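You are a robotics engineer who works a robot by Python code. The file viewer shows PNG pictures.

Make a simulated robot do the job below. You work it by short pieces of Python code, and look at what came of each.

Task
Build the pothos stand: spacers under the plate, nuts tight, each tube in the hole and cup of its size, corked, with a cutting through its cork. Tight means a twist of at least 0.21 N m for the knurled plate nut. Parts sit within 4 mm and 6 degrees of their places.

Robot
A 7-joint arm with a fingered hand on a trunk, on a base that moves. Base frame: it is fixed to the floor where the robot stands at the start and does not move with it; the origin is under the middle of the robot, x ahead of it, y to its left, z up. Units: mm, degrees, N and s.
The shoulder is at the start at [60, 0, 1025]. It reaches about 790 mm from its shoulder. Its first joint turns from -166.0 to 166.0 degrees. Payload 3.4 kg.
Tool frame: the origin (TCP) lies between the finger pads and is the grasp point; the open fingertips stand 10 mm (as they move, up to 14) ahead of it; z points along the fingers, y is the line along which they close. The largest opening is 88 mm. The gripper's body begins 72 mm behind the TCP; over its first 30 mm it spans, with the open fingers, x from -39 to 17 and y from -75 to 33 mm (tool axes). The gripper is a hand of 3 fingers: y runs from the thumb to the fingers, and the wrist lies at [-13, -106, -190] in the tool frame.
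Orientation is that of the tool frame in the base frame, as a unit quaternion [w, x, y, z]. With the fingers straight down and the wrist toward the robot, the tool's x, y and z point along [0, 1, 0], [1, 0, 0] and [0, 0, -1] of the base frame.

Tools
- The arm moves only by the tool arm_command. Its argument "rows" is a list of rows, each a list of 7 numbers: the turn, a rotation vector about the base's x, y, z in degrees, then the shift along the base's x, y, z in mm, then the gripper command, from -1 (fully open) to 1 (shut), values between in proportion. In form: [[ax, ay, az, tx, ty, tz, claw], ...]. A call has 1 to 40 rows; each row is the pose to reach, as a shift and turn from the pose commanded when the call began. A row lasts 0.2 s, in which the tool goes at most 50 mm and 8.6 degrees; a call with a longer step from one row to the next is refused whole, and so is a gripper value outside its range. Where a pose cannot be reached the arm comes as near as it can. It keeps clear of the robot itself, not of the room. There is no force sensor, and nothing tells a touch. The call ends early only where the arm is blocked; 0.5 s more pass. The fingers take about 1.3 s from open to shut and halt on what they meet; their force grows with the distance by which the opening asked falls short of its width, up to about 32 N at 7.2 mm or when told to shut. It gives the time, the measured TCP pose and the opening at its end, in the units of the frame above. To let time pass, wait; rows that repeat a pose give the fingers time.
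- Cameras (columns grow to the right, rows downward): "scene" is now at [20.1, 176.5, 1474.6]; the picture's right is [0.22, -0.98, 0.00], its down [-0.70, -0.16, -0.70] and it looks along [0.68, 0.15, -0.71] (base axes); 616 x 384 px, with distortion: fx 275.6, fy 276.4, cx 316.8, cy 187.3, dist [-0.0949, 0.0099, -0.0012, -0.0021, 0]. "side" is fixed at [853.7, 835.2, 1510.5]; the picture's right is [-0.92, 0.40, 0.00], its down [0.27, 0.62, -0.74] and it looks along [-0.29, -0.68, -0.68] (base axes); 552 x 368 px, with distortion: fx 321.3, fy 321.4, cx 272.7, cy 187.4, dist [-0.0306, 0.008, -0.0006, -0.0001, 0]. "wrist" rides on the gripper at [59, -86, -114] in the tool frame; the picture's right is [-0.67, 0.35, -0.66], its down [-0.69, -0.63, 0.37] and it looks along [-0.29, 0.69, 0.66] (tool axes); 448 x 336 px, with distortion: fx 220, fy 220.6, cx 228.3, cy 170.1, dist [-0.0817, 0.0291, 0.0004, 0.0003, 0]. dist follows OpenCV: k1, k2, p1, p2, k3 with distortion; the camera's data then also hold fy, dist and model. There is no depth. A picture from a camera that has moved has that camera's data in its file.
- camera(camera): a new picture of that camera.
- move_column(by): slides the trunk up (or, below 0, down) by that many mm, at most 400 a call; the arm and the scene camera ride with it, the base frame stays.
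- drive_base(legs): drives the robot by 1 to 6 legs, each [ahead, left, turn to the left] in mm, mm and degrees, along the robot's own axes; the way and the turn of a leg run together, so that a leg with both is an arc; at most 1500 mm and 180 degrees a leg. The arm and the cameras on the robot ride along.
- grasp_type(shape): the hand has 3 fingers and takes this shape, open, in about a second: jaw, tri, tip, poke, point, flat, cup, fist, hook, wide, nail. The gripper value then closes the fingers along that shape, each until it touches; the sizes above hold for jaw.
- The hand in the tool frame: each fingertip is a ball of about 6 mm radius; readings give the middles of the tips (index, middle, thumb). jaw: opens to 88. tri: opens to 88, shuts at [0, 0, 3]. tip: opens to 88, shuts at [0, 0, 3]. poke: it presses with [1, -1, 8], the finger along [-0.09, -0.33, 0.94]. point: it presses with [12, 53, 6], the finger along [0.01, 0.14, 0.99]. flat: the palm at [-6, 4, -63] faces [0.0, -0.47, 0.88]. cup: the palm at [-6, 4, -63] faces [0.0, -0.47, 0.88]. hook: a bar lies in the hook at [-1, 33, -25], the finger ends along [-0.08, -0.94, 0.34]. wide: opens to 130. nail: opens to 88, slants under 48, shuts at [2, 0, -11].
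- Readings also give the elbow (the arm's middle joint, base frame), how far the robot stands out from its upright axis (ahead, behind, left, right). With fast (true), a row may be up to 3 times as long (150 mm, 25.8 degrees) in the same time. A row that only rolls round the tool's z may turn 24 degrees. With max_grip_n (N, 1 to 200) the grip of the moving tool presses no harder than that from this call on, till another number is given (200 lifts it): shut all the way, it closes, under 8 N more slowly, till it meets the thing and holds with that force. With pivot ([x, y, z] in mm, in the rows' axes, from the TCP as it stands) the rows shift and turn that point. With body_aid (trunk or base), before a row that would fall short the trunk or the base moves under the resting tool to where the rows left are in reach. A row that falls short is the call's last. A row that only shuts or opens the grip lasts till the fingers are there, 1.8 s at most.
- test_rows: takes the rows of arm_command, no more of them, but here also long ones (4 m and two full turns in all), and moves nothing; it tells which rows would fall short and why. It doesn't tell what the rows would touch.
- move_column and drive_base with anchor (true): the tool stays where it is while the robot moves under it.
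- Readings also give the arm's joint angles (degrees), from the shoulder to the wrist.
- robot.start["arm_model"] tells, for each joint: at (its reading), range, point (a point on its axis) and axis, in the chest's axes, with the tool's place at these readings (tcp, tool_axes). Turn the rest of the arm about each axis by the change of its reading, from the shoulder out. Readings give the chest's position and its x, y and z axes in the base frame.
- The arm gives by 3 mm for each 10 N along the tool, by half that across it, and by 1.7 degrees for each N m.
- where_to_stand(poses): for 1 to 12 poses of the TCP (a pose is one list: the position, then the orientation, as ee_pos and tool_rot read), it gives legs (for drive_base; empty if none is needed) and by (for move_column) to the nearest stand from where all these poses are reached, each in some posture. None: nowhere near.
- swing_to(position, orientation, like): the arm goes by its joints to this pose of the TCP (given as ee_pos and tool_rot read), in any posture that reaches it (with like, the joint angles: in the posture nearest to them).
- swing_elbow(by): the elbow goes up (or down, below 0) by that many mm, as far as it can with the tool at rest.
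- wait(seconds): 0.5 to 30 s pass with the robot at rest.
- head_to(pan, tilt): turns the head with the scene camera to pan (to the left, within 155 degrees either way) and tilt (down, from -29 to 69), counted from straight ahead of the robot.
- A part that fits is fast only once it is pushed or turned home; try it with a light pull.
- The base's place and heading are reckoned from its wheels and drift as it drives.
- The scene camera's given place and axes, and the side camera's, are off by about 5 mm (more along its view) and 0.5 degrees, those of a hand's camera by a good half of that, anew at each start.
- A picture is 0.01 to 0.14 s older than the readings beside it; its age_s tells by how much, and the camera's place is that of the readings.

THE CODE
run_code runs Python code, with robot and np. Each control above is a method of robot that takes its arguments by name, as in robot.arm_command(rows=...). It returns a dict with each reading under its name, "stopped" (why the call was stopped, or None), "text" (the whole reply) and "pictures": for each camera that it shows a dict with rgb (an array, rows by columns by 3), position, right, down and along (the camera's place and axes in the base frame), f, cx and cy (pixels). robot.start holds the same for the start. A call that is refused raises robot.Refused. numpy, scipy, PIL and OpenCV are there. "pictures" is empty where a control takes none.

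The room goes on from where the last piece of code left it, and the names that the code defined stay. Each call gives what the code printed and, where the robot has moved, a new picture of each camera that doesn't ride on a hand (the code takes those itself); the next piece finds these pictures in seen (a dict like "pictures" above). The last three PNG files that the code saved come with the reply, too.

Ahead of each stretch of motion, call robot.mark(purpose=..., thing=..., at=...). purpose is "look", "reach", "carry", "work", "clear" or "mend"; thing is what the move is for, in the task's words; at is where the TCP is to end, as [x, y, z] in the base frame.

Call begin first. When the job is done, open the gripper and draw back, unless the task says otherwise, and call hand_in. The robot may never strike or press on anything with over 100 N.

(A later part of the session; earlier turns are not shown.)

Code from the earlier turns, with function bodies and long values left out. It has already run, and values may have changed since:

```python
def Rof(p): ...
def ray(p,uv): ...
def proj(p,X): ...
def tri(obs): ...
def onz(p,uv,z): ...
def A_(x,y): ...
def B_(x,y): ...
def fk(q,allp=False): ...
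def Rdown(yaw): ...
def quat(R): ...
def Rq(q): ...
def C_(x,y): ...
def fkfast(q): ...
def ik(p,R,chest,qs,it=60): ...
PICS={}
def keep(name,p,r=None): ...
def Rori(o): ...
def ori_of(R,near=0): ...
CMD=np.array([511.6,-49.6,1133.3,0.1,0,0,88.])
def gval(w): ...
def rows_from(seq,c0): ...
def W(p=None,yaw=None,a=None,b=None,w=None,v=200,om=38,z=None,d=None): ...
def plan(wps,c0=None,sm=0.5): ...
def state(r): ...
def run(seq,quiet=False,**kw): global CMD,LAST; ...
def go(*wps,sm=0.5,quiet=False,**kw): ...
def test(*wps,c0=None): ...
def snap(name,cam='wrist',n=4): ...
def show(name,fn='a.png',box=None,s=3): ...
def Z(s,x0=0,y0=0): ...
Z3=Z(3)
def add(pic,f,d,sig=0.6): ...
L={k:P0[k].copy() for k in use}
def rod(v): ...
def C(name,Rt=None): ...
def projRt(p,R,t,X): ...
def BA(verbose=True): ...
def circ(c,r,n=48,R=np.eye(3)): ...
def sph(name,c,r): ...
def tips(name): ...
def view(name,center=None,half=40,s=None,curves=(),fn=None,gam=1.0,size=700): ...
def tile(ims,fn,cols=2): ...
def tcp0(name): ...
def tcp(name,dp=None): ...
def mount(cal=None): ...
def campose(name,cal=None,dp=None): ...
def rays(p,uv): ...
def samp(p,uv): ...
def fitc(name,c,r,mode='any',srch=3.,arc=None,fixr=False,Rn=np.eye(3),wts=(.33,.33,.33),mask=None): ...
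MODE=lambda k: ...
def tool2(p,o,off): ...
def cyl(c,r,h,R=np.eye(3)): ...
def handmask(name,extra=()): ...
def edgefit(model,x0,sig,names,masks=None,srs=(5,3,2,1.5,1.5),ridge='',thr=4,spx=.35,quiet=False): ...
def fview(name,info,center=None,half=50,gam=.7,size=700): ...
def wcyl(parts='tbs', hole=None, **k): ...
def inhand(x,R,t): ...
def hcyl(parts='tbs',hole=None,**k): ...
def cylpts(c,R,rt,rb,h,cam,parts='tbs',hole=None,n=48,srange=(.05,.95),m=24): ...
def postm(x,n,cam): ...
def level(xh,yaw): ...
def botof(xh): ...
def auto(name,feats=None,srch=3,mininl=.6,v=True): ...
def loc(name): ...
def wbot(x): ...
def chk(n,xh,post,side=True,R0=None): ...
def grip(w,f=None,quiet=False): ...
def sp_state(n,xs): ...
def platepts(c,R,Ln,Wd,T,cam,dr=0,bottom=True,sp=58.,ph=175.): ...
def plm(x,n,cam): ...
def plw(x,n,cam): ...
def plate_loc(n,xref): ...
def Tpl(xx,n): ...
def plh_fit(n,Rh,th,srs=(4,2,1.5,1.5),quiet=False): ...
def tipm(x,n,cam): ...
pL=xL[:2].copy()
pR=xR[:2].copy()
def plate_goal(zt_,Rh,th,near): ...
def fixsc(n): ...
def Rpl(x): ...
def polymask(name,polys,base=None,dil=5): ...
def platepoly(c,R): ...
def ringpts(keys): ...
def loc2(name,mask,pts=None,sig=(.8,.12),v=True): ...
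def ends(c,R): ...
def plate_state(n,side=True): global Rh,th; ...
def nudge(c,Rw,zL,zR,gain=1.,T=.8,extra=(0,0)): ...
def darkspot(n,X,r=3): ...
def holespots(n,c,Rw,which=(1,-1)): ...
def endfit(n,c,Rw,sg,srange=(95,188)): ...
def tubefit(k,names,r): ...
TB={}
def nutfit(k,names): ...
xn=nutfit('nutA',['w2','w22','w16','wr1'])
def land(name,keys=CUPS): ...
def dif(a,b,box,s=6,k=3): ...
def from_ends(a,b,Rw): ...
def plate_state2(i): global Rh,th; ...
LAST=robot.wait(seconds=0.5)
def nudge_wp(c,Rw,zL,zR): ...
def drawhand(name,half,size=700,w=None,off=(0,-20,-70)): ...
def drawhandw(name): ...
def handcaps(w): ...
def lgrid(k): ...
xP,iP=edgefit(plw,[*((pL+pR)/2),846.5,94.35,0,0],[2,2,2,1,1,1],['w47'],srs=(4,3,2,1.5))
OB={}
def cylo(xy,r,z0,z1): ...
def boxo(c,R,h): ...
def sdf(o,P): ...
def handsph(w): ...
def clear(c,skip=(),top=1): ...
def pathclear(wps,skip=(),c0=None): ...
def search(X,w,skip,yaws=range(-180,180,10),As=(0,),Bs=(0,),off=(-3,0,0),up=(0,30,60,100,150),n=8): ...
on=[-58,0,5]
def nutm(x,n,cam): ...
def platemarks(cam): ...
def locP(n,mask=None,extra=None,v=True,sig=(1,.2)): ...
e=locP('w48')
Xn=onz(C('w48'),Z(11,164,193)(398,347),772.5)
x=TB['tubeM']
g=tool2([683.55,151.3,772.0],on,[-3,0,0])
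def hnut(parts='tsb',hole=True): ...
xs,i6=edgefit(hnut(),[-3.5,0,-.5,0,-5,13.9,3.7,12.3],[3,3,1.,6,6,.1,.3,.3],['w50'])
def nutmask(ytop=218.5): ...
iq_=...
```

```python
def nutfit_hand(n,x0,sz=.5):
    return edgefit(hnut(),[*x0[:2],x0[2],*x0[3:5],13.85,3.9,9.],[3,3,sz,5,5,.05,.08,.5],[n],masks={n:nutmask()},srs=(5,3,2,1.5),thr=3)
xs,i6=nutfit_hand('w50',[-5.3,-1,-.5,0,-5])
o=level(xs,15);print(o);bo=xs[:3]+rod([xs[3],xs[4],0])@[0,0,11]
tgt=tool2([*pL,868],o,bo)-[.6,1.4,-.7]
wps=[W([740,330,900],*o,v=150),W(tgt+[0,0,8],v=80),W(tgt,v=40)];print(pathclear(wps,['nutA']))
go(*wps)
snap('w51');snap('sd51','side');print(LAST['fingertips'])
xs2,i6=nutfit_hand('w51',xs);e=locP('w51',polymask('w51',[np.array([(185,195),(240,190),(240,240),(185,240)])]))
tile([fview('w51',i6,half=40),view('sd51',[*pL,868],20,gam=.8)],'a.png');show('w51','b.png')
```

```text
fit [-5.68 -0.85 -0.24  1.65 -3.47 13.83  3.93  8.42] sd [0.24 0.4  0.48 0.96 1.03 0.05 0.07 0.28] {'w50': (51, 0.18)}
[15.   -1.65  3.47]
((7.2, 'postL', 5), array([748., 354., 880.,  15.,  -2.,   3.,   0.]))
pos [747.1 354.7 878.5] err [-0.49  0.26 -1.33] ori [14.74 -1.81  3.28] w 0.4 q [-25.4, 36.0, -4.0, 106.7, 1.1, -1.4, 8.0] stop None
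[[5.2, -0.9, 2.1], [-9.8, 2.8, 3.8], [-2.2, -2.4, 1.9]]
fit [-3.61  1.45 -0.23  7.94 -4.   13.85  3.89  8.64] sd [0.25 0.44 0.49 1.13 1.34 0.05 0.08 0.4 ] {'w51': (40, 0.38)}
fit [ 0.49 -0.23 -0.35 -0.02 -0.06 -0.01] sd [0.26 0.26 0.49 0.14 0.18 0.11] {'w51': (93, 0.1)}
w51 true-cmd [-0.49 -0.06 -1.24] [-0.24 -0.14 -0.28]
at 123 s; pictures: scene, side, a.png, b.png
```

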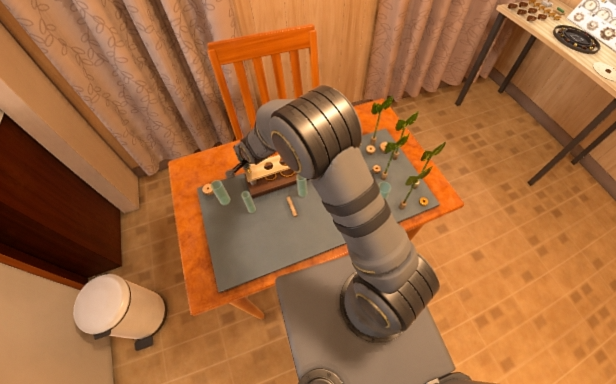

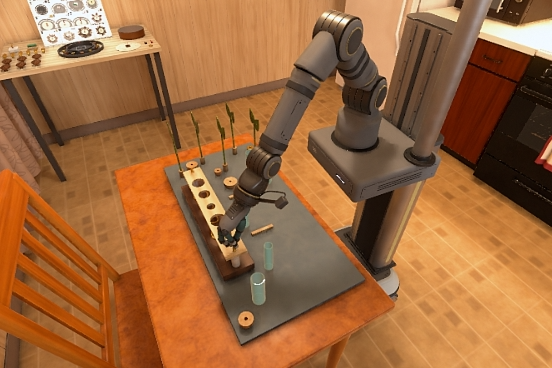

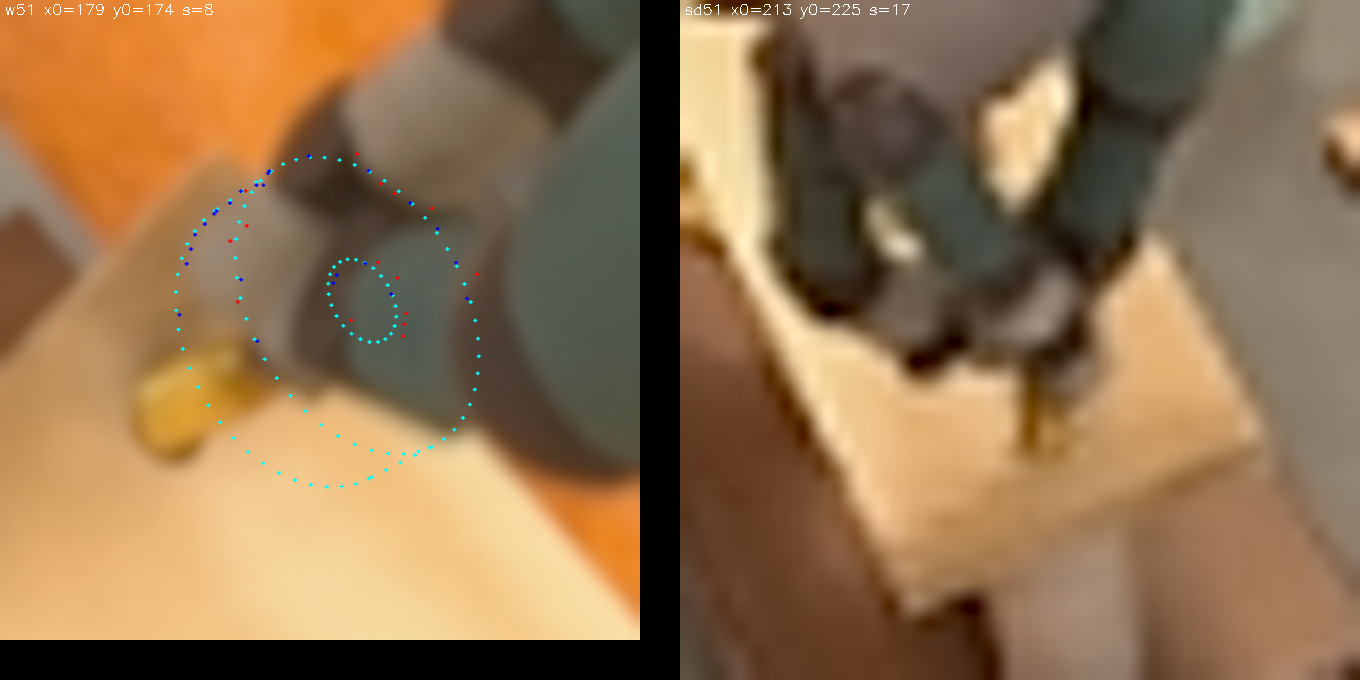

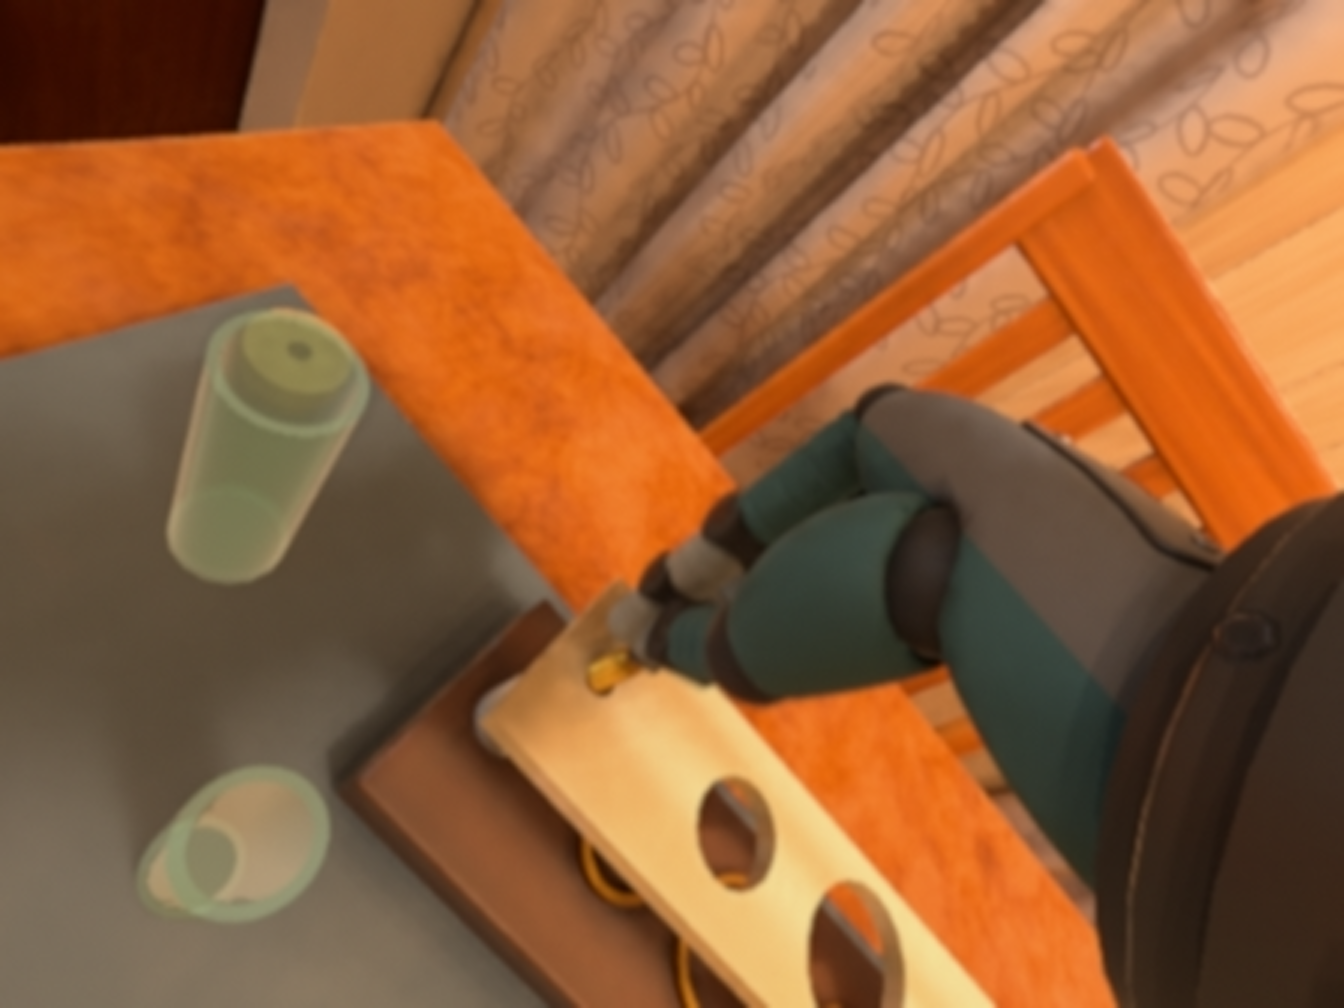

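```python
snap('sc51','scene')
show('sd51','a.png',(110,100,400,368),4);show('sc51','b.png',(160,90,470,320),4)
tile([dif('sd47','sd51',(110,100,400,368),s=4,k=2)],'c.png',1)
```

```text
at 127 s; pictures: a.png, b.png, c.png
```

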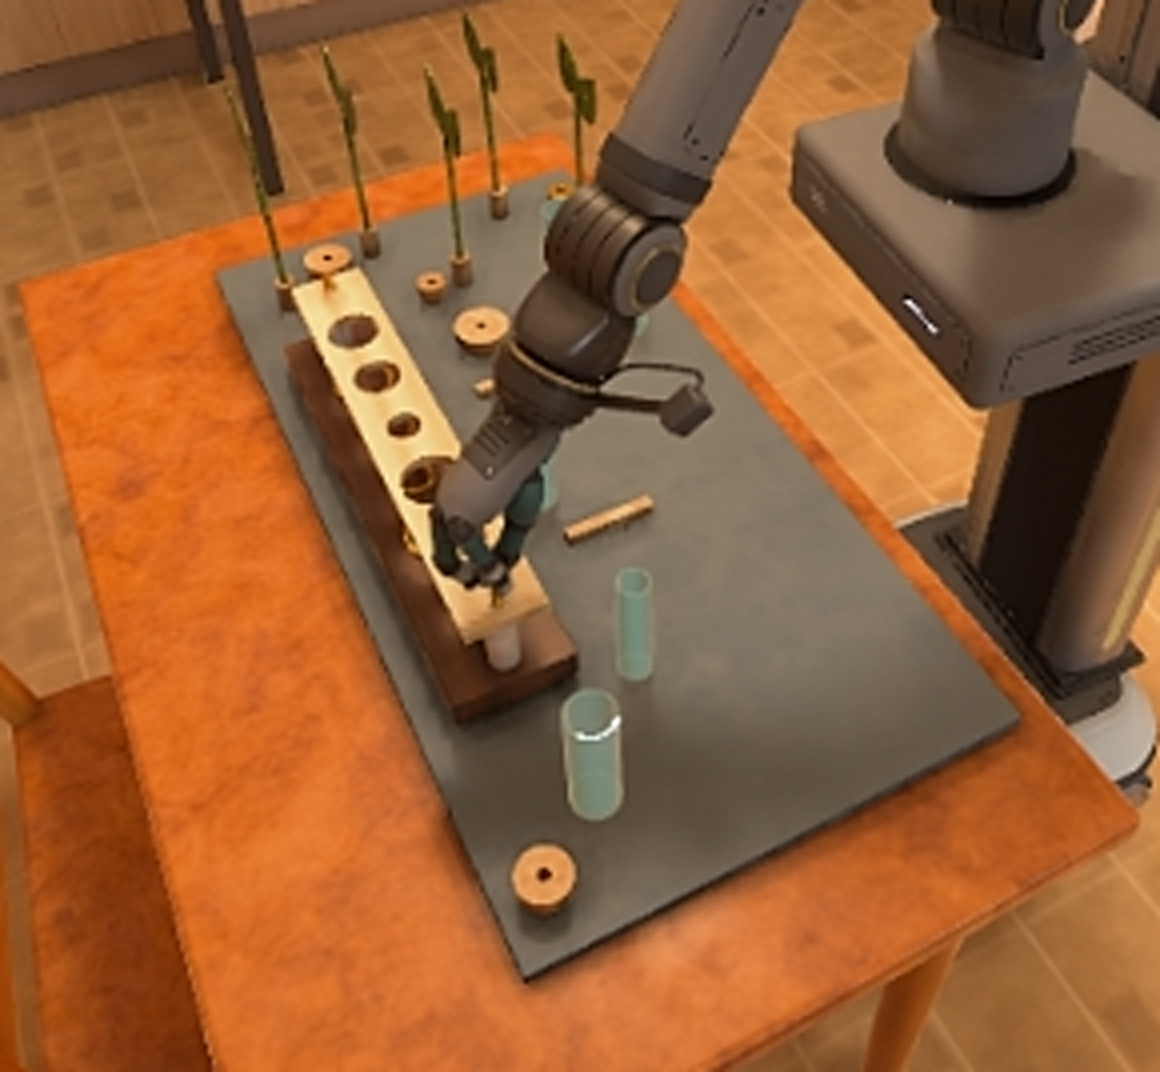

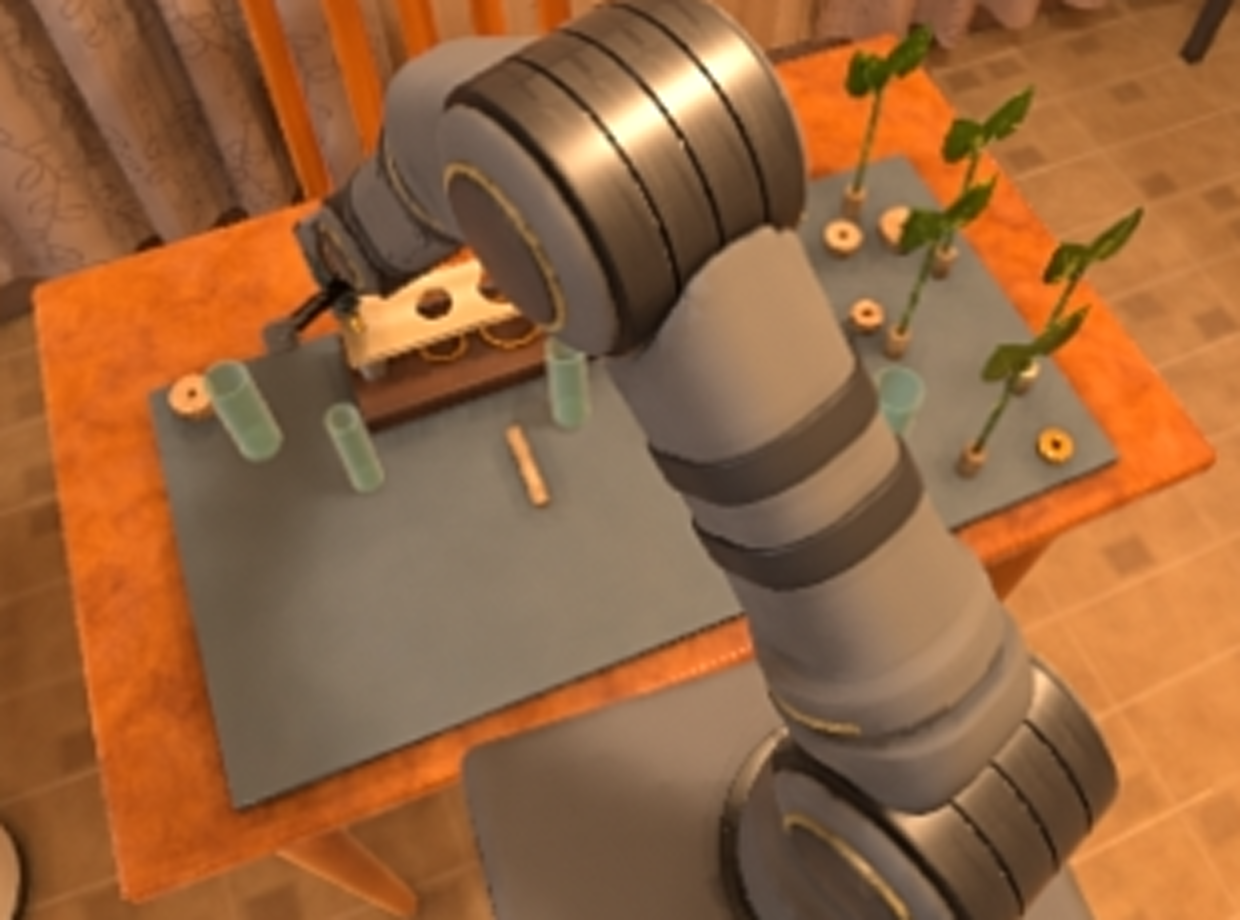

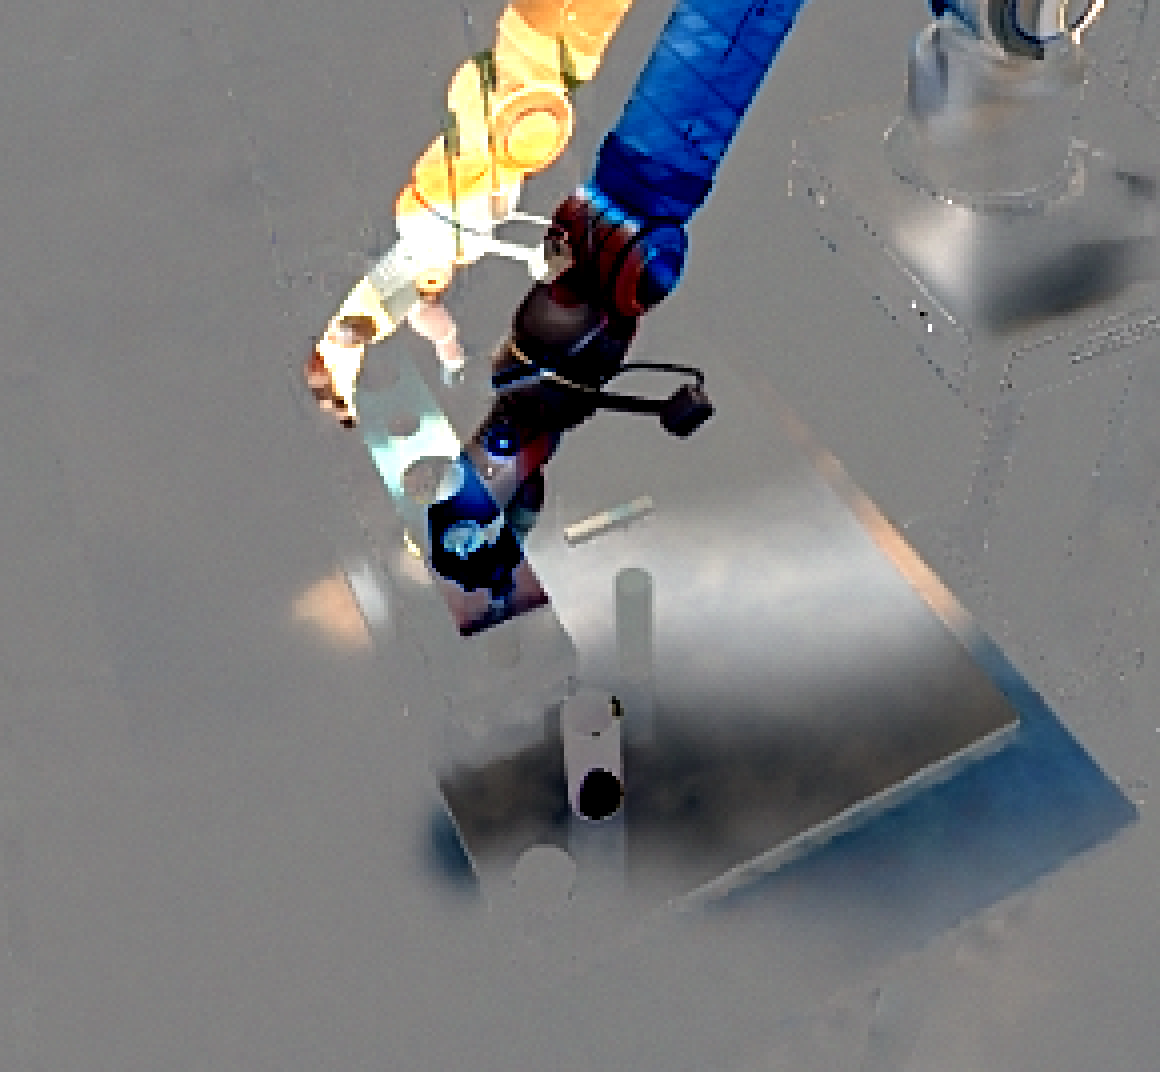

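```python
robot.mark(purpose='mend',thing='knurled plate nut',at=[690,160,905])
go(W(z=900,v=100),W([690,160,915],yaw=-5,a=0,b=0,w=40,v=180))
snap('w52');show('w52','a.png');snap('sd52','side');show('sd52','b.png',(110,100,400,368),4);print(LAST['clock'])
```

```text
pos [688.6 162.  914.3] err [-1.4  2.  -0.7] ori [-4.94 -0.23  0.25] w 38.9 q [-12.8, 15.9, -13.0, 130.4, -0.7, -3.0, 7.0] stop None
130.6
at 131 s; pictures: scene, side, a.png, b.png
```

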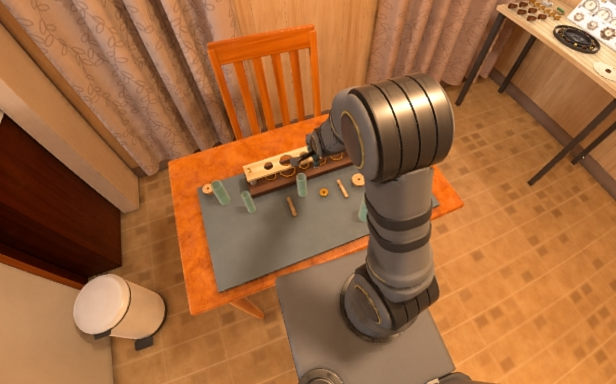

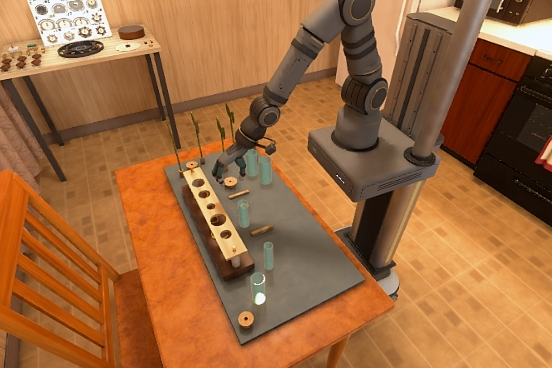

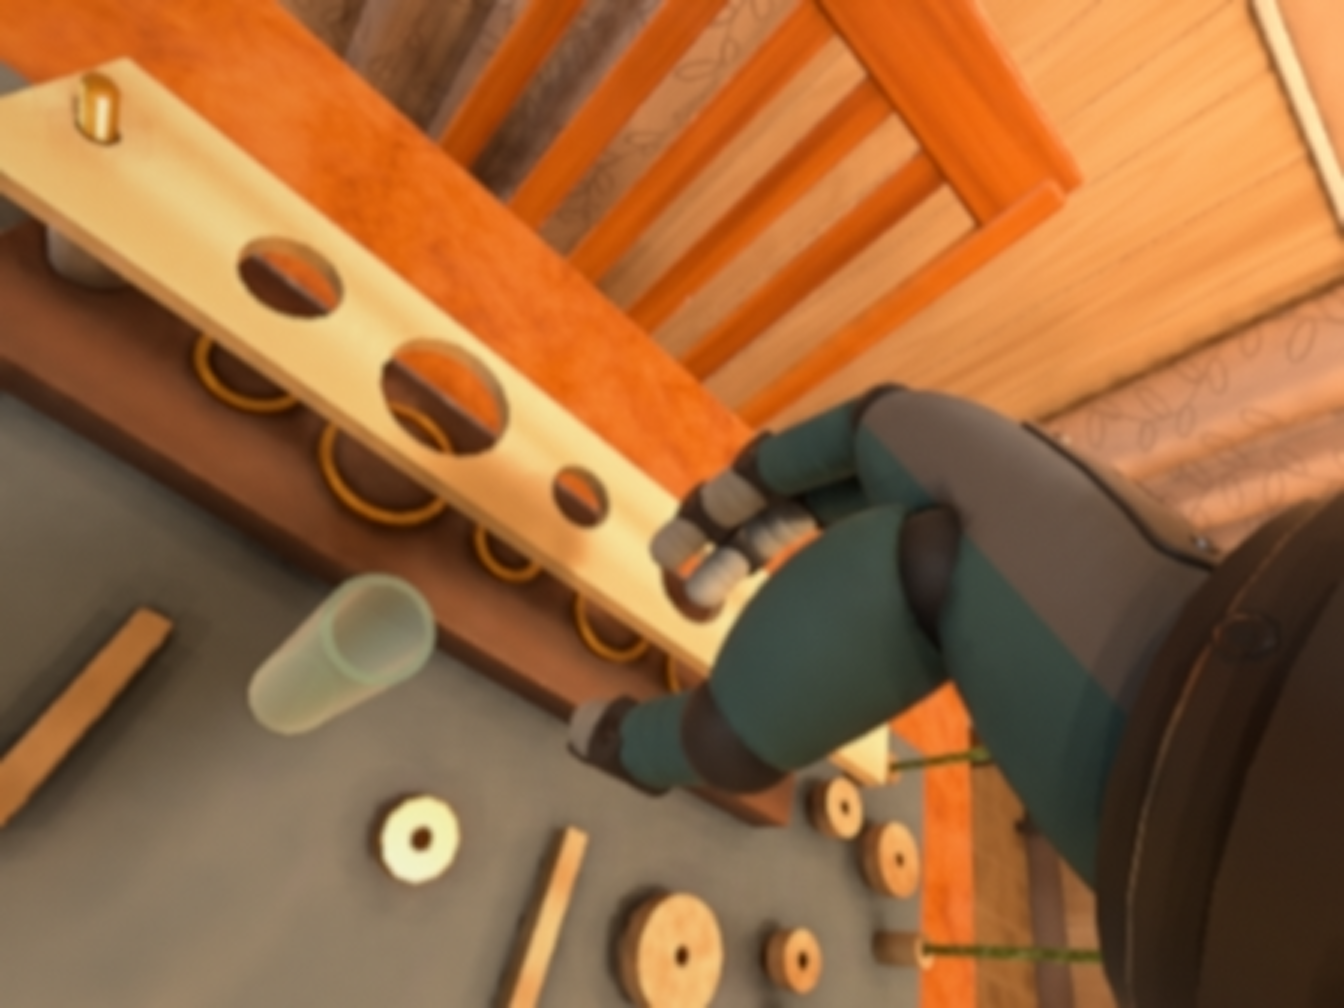

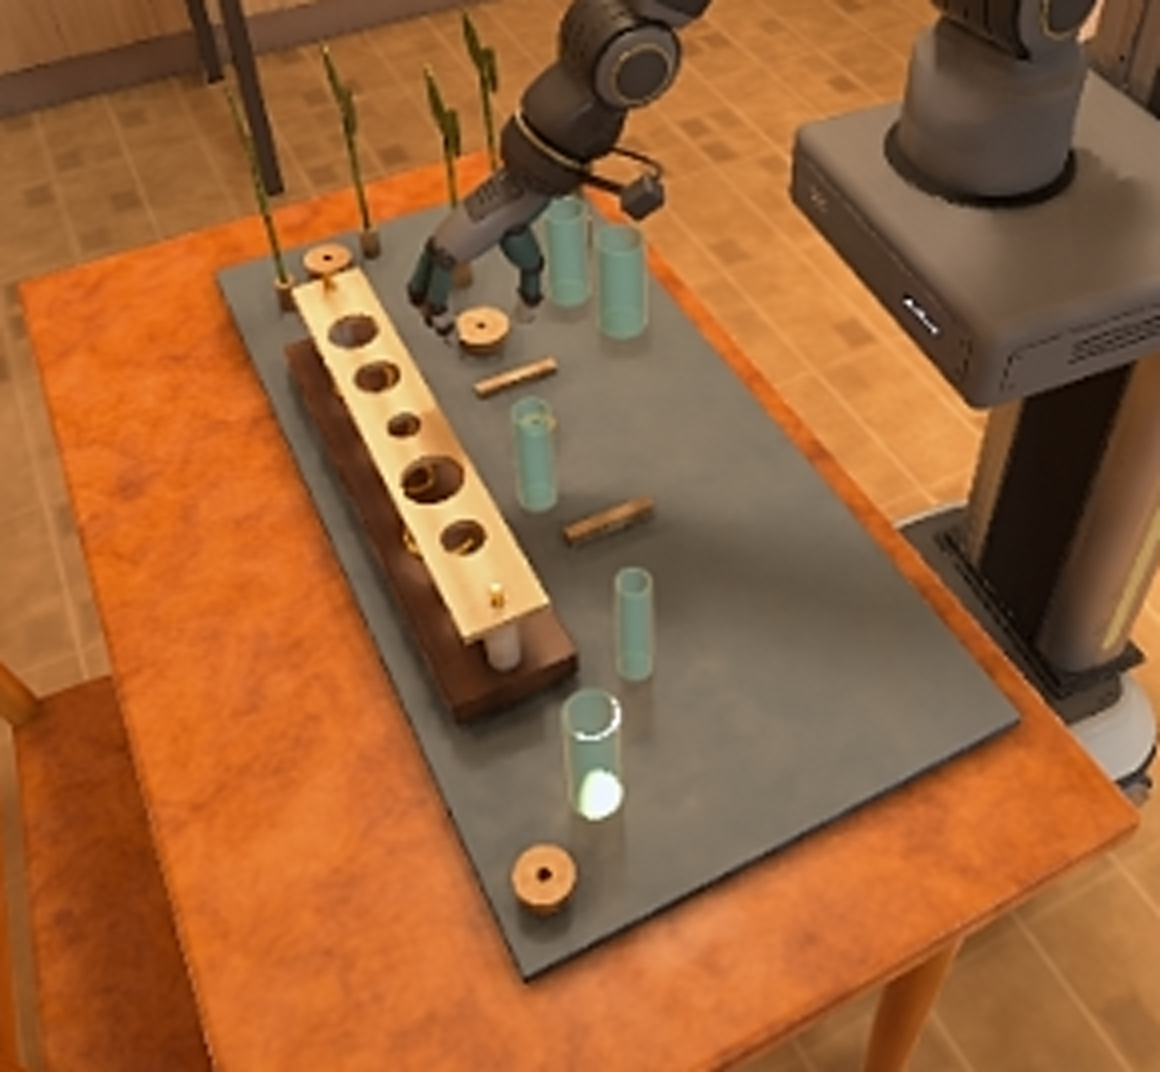

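```python
e=locP('w52');x=TB['tubeM'];print('tubeM shift',edgefit(lambda y,nn,cam:cylpts(np.r_[y,x[2]],np.eye(3),14.55,14.55,93,cam,'usb'),x[:2],[2,2],['w52'],srs=(4,3,2,1.5),quiet=True)[0]-x[:2])
def polyfit_nut(n,X):
    f=fitc(n,X,14,'any',srch=4);p=C(n);c=f['c'];th=np.radians(np.arange(0,360,2.));d=np.c_[np.cos(th),np.sin(th),0*th];rr=np.arange(12,16,.05)
    I=samp(p,proj(p,(c+d[:,None]*rr[None,:,None]).reshape(-1,3))).reshape(len(th),len(rr),3);E=np.linalg.norm(I[:,10:]-I[:,:-10],axis=2);rad=rr[5:-5][E.argmax(1)];ok=handmask(n)(proj(p,c+14*d))
    z=((rad-np.median(rad))*np.exp(12j*th))[ok].mean();print('centre',c,'r',f['r'],'amp',abs(z)*2,'corner at',np.degrees(np.angle(z))/12);return c,np.degrees(np.angle(z))/12+15
cN,flat=polyfit_nut('w52',onz(C('w52'),Z3(419,838),772.5))
OB['nutA']=cylo(cN,14,760,772.5)
for r_ in search([*cN[:2],771.5],40,['nutA'],yaws=[flat+30*k for k in range(-2,3)],off=(-.7,0,0),n=6):print(r_)
```

```text
fit [-0.21  0.62  0.58  0.08  0.18  0.11] sd [0.19 0.2  0.26 0.07 0.13 0.06] {'w52': (260, 0.12)}
w52 true-cmd [-1.5   2.28 -0.25] [ 0.24 -0.04  0.3 ]
tubeM shift [0.17 0.16]
centre [652.64 141.88 772.5 ] r 13.928763504103866 amp 0.11635607216234228 corner at -7.106839103186594
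((23.5, 'base', 0), np.float64(-22.106839103186594), 0, 0)
((18.6, 'rest2', 4), np.float64(-52.106839103186594), 0, 0)
((18.1, 'base', 3), np.float64(7.893160896813406), 0, 0)
((11.2, 'tubeM', 0), np.float64(37.893160896813406), 0, 0)
((2.2, 'tubeM', 3), np.float64(67.89316089681341), 0, 0)
at 131 s; pictures: none, as the robot has not moved
```

```python
on=[flat,0,0];g=tool2([*cN[:2],771.],on,[-.6,-.3,0]);e=np.array([-.5,1.8,-.5])
robot.mark(purpose='mend',thing='knurled plate nut',at=g.tolist())
wps=[W([*(g-e)[:2],860],*on,w=38,v=150),W(z=790,v=110)];print(pathclear(wps,['nutA']))
go(*wps)
snap('w53');xa,ia=edgefit(lambda x,n,cam:cylpts(x[:3],np.eye(3),x[3],x[3],9,cam,'t',hole=3.85),[*cN,13.9],[2,2,.3,.1],['w53']);R,t=tcp('w53')
d=tool2([*xa[:2],771.],on,[-.6,-.3,0])-t;print('move',d)
go(W(d=[d[0],d[1],-6],v=30),W(d=[0,0,d[2]+6],v=30),sm=.3)
snap('w54',n=2);xa,ia=edgefit(lambda x,n,cam:cylpts(x[:3],np.eye(3),x[3],x[3],9,cam,'t',hole=3.85),[*xa],[2,2,.3,.1],['w54']);R,t=tcp('w54');x0=R.T@(xa[:3]-t);print('in tool',x0)
grip(0,6)
go(W(d=[0,0,10],v=25),sm=.3);print(LAST['clock'],LAST['fingertips'])
snap('w55',n=2);LAST=robot.wait(seconds=1.5);print(LAST['clock'],LAST['grip_width'],LAST['fingertips']);snap('w56',n=2)
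def nutmask2(n):
    t=proj(C(n),tips(n)[2])[0];return nutmask(t[1]-10)
def nutfit_hand(n,x0,sz=.5,quiet=False):
    return edgefit(hnut(),[*x0[:5],13.85,3.9,8.6],[3,3,sz,4,4,.05,.08,.3],[n],masks={n:nutmask2(n)},srs=(5,3,2,1.5),thr=3,quiet=quiet)
xs,i5=nutfit_hand('w55',[*x0,0,0]);xs2,i6=nutfit_hand('w56',[*x0,0,0])
tile([fview('w54',ia,(218,212),32),fview('w55',i5,(218,212),32),fview('w56',i6,(218,212),32),dif('w55','w56',(186,180,250,244),s=10)],'a.png')
```

```text
((26.5, 'plate', 3), array([653., 141., 815.,   8.,   0.,   0.,  38.]))
pos [653.4 141.6 788.6] err [ 0.05  0.88 -1.4 ] ori [ 8.03  0.09 -0.08] w 37.8 q [12.0, 39.6, 3.2, 130.6, -20.1, -27.0, 2.4] stop None
fit [652.16 141.38 772.53  13.94] sd [0.21 0.12 0.29 0.06] {'w53': (60, 0.12)}
move [ -1.53   1.19 -17.93]
pos [652.4 142.5 771.8] err [ 0.58  0.6  -0.27] ori [ 8.03 -0.08 -0.09] w 37.8 q [11.0, 43.4, 2.4, 129.4, -18.7, -29.8, 1.2] stop None
fit [652.67 141.81 772.49  13.89] sd [0.25 0.14 0.28 0.06] {'w54': (58, 0.14)}
in tool [-0.33 -0.02 -0.78]
grip 24.7 [[5.2, 20.4, 3.6], [-9.4, 15.2, 2.6], [0.6, -18.6, 2.7]]
pos [651.3 142.4 780.9] err [-0.52  0.5  -1.17] ori [ 8.03 -0.09  0.08] w 22.0 q [11.5, 41.2, 2.7, 130.6, -19.3, -28.6, 1.7] stop None
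135.9 [[5.4, 16.6, 2.5], [-9.5, 13.9, 3.2], [0.0, -18.6, 2.3]]
137.4 22.2 [[5.4, 16.6, 2.5], [-9.5, 13.9, 3.2], [-1.5, -18.3, 1.6]]
fit [-0.09 -0.09 -0.75  1.59 -0.02 13.85  3.88  8.67] sd [0.22 0.36 0.45 0.69 0.75 0.05 0.06 0.18] {'w55': (73, 0.22)}
fit [-0.64 -0.2  -0.83  1.87  0.84 13.86  3.87  8.73] sd [0.22 0.36 0.45 0.66 0.67 0.05 0.06 0.17] {'w56': (75, 0.2)}
at 137 s; pictures: scene, side, a.png
```

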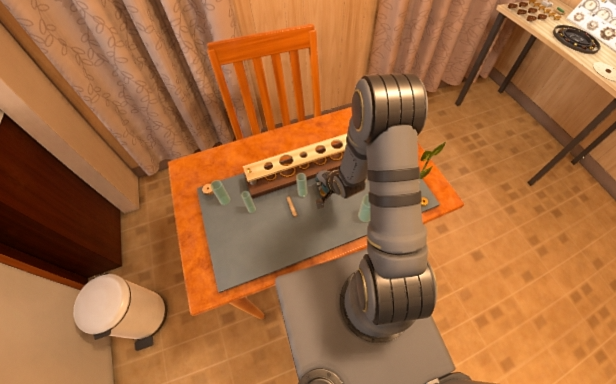

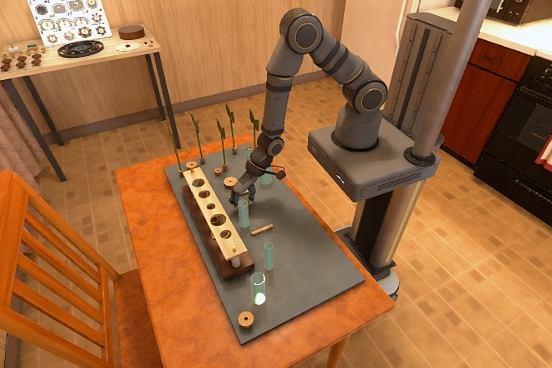

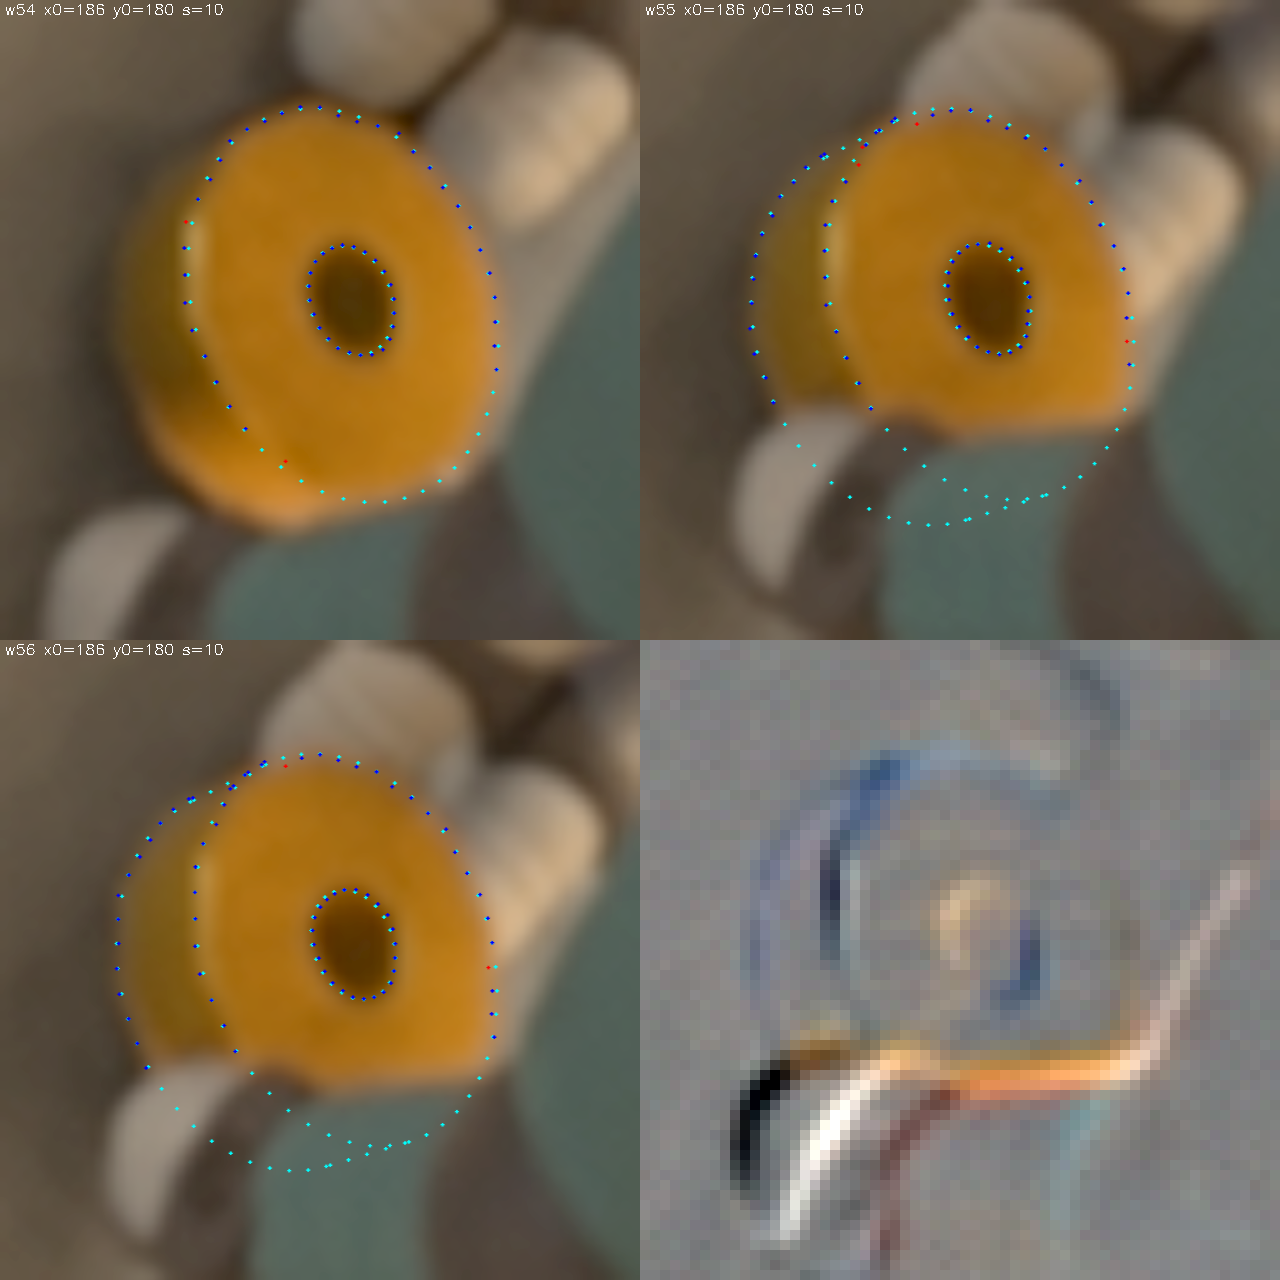

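```python
LAST=robot.wait(seconds=2);print(LAST['clock'],LAST['grip_width'],LAST['fingertips']);snap('w57',n=2)
tile([dif('w55','w56',(186,180,250,244),s=10),dif('w56','w57',(186,180,250,244),s=10)],'a.png')
xs,i6=nutfit_hand('w57',[*xs2[:2],-.8,*xs2[3:5]])
```

```text
139.4 21.0 [[5.4, 16.6, 2.5], [-9.1, 13.8, 2.9], [0.1, -18.2, 2.0]]
fit [-0.16 -0.4  -0.74  1.64  0.51 13.85  3.89  8.66] sd [0.22 0.36 0.45 0.66 0.7  0.05 0.06 0.18] {'w57': (73, 0.2)}
at 139 s; pictures: scene, side, a.png
```

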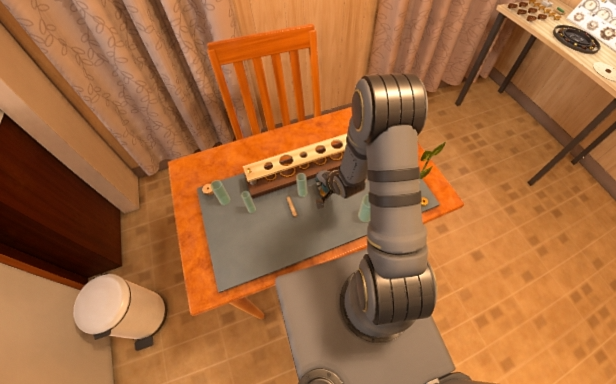

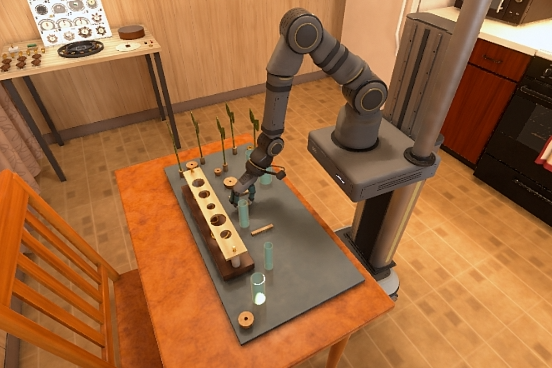

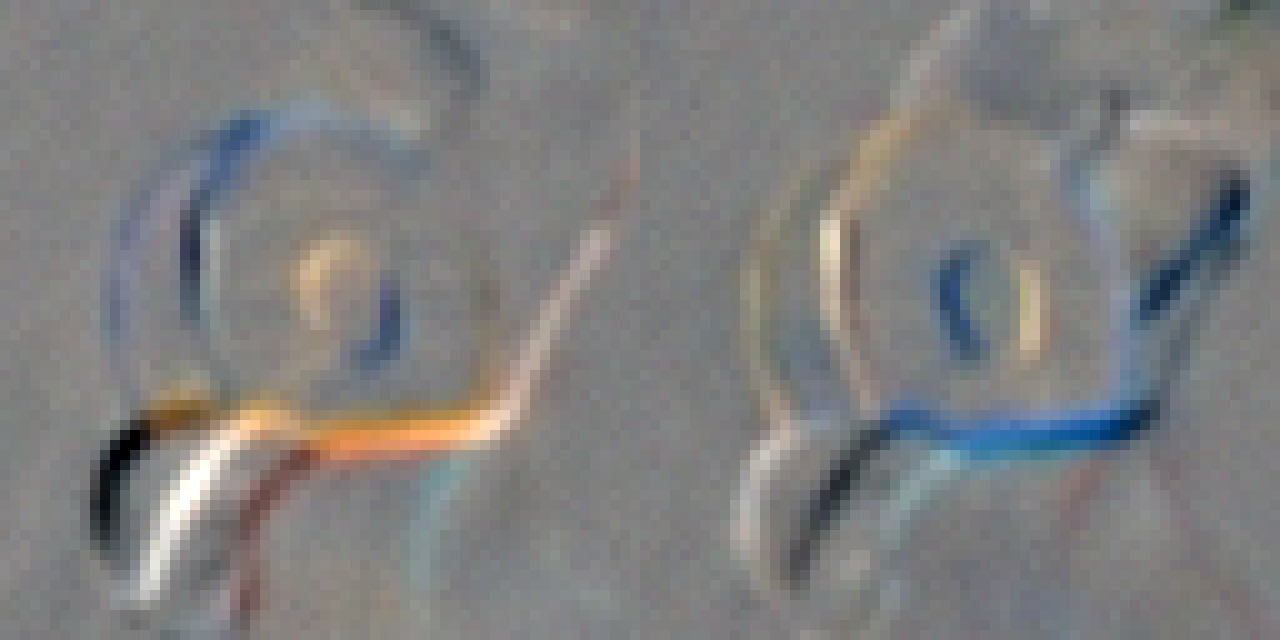

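```python
NH=10.
def nutbot(xs): return xs[:3]+rod([xs[3],xs[4],0])@[0,0,NH]
o=level(xs,10);print(o)
tgt=tool2([*pL,867],o,nutbot(xs))-[0,.7,-1.]
wps=[W(z=880,v=130),W([735,325,897],*o,v=180),W(tgt+[0,0,10],v=100),W(tgt,v=40)];print(pathclear(wps,['nutA','postL']))
robot.mark(purpose='carry',thing='knurled plate nut',at=tgt.tolist())
go(*wps)
snap('w58',n=2);snap('sd58','side',n=2);print(LAST['fingertips'])
def nut_over(n,post,x0):
    xh,ih=nutfit_hand(n,[*x0[:2],x0[2],*x0[3:5]],sz=.3);e=locP(n,polymask(n,[np.array([(192,188),(240,188),(240,240),(192,240)])]),extra=None,v=False);R,t=tcp(n);b=t+R@nutbot(xh);u=R@rod([xh[3],xh[4],0])@[0,0,-1.]
    print('true-cmd',e,'bottom-post',b[:2]-post,b[2],'tilt',np.degrees(u[:2]));return xh,ih,b
xs,i6,b=nut_over('w58',pL,xs)
tile([fview('w58',i6,half=40),view('sd58',[*pL,868],20,gam=.8)],'a.png')
```

```text
[10.   -1.64 -0.51]
((17.1, 'tubeM', 2), array([669., 181., 883.,   8.,  -0.,  -0.,   0.]))
pos [748.4 350.5 877.1] err [-0.82  0.85 -0.17] ori [10.15 -1.48 -0.7 ] w 21.1 q [-41.4, 38.5, -20.1, 105.6, 11.9, 0.8, 7.0] stop None
[[5.4, 16.6, 2.5], [-9.1, 13.8, 2.9], [0.6, -17.3, 2.7]]
fit [ 0.4  -0.09 -0.63  1.36  0.48 13.83  3.9   8.19] sd [0.15 0.24 0.29 0.73 0.72 0.05 0.06 0.19] {'w58': (72, 0.15)}
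true-cmd [-0.18  1.25 -0.16] bottom-post [0.05 1.14] 867.7351199916147 tilt [-0.12  0.09]
at 143 s; pictures: scene, side, a.png
```

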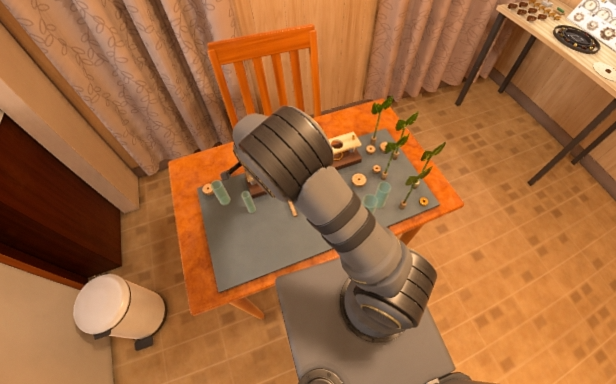

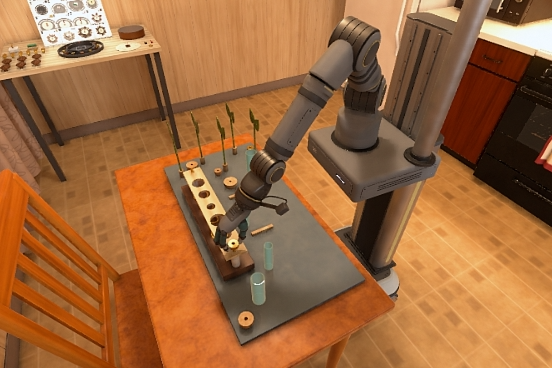

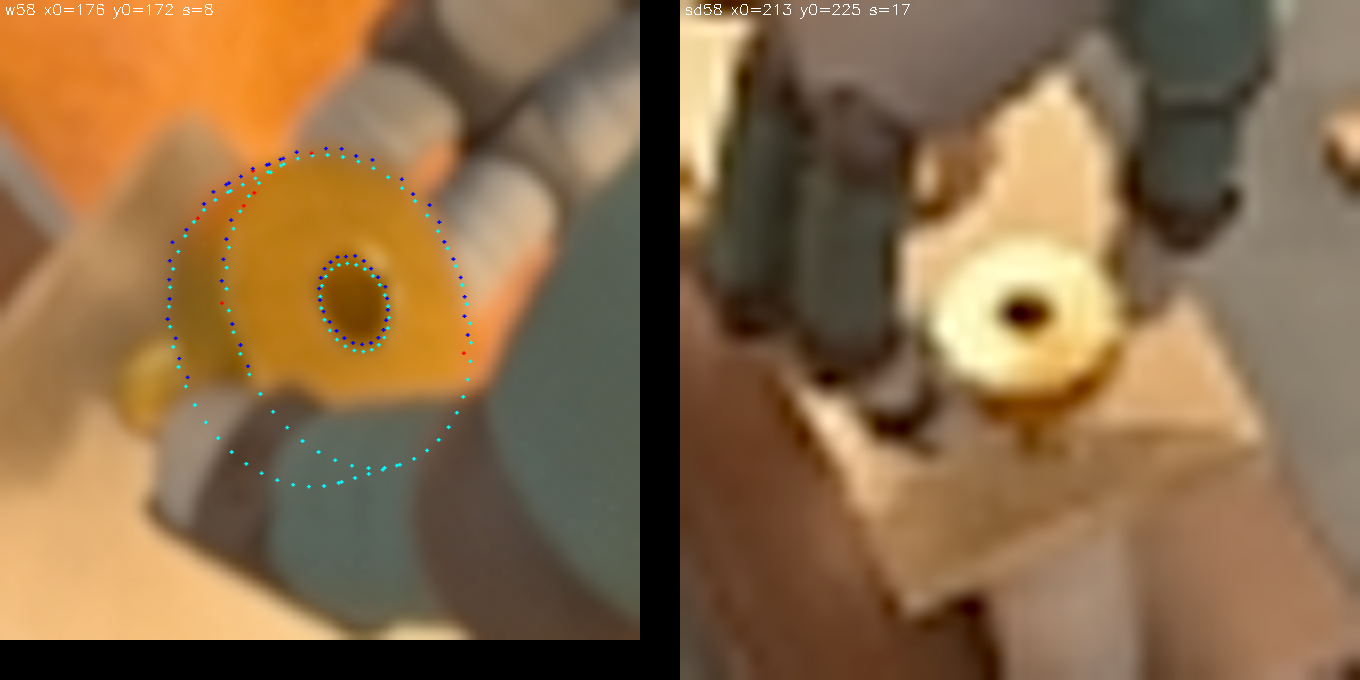

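```python
def stubm(x,n,cam): return cylpts(x[:3],np.eye(3),x[3],x[3],x[2]-847,cam,'us',n=24,m=8,srange=(.1,.9))
locP('w47',v=False)
for ns,p_ in((['w51','w52'],pL),(['w47','w48'],pR)):
    x,ii=edgefit(stubm,[*p_,861.5,3.8],[1.5,1.5,1,.2],ns,srs=(3,2,1.5));print(x[:2]-p_)
f=fitc('sd58',[*b[:2],b[2]+10],14,'bright',srch=2);print(f['c'][:2]-pL,f['r'],f['inl'],onz(C('sd58'),darkspot('sd58',f['c']),b[2]+10)[:2]-pL)
```

```text
fit [748.05 349.87 861.75   3.92] sd [0.15 0.11 0.26 0.06] {'w51': (13, 0.28), 'w52': (28, 0.18)}
[-0.78 -0.26]
fit [775.66   0.67 862.58   3.56] sd [0.39 0.85 0.4  0.09] {'w47': (27, 0.3), 'w48': (27, 0.38)}
[ 0.33 -0.64]
[0.94 2.23] 12.971207675698706 1.0 [1.16 6.61]
at 143 s; pictures: none, as the robot has not moved
```

```python
qL=pL+[-.7,-.3];qR=pR+[-.1,-.55]
go(W(d=[-.8,-1.4,-3],v=12),sm=.3)
snap('w59',n=2);xs,i6,b=nut_over('w59',qL,xs);d=qL-b[:2]
go(W(d=[d[0],d[1],-1],v=8),W(d=[0,0,860.-b[2]+1],v=8),sm=.2)
snap('w60',n=2);snap('sd60','side',n=2);x2,i6=nutfit_hand('w60',xs,sz=2);xs3,i6,b=nut_over('w60',qL,x2);print(LAST['fingertips'])
tile([view('w60',(216,212),40,gam=.8),view('sd60',[*pL,868],20,gam=.8)],'a.png')
```

```text
pos [748.4 349.5 873.2] err [-0.02  1.25 -1.07] ori [10.15 -1.57 -0.63] w 21.6 q [-40.8, 38.8, -19.7, 105.7, 11.8, 0.2, 6.9] stop None
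fit [-0.28  0.09 -0.5   1.92  0.83 13.83  3.88  8.26] sd [0.15 0.24 0.29 0.7  0.74 0.05 0.06 0.2 ] {'w59': (72, 0.13)}
true-cmd [ 0.69  1.14 -0.37] bottom-post [ 1.01 -0.69] 864.4133787848941 tilt [ 0.48 -0.07]
pos [747.7 350.4 868.9] err [ 0.29  1.46 -0.96] ori [10.15 -1.57 -0.63] w 21.6 q [-41.1, 39.5, -19.7, 105.8, 12.1, -0.4, 7.1] stop None
fit [-0.36  1.25  0.63 -0.32  0.55 13.84  3.88  8.68] sd [0.42 0.73 0.92 0.83 0.79 0.05 0.06 0.25] {'w60': (75, 0.27)}
fit [-0.38  1.28  0.67 -0.41  0.54 13.84  3.87  8.68] sd [0.15 0.24 0.29 0.73 0.75 0.05 0.06 0.25] {'w60': (75, 0.27)}
true-cmd [ 0.34  1.76 -0.62] bottom-post [1.3  0.76] 858.6166042169111 tilt [-1.93 -0.23]
[[4.4, 16.7, 3.3], [-8.8, 15.0, 4.0], [0.3, -17.7, 1.9]]
at 145 s; pictures: scene, side, a.png
```

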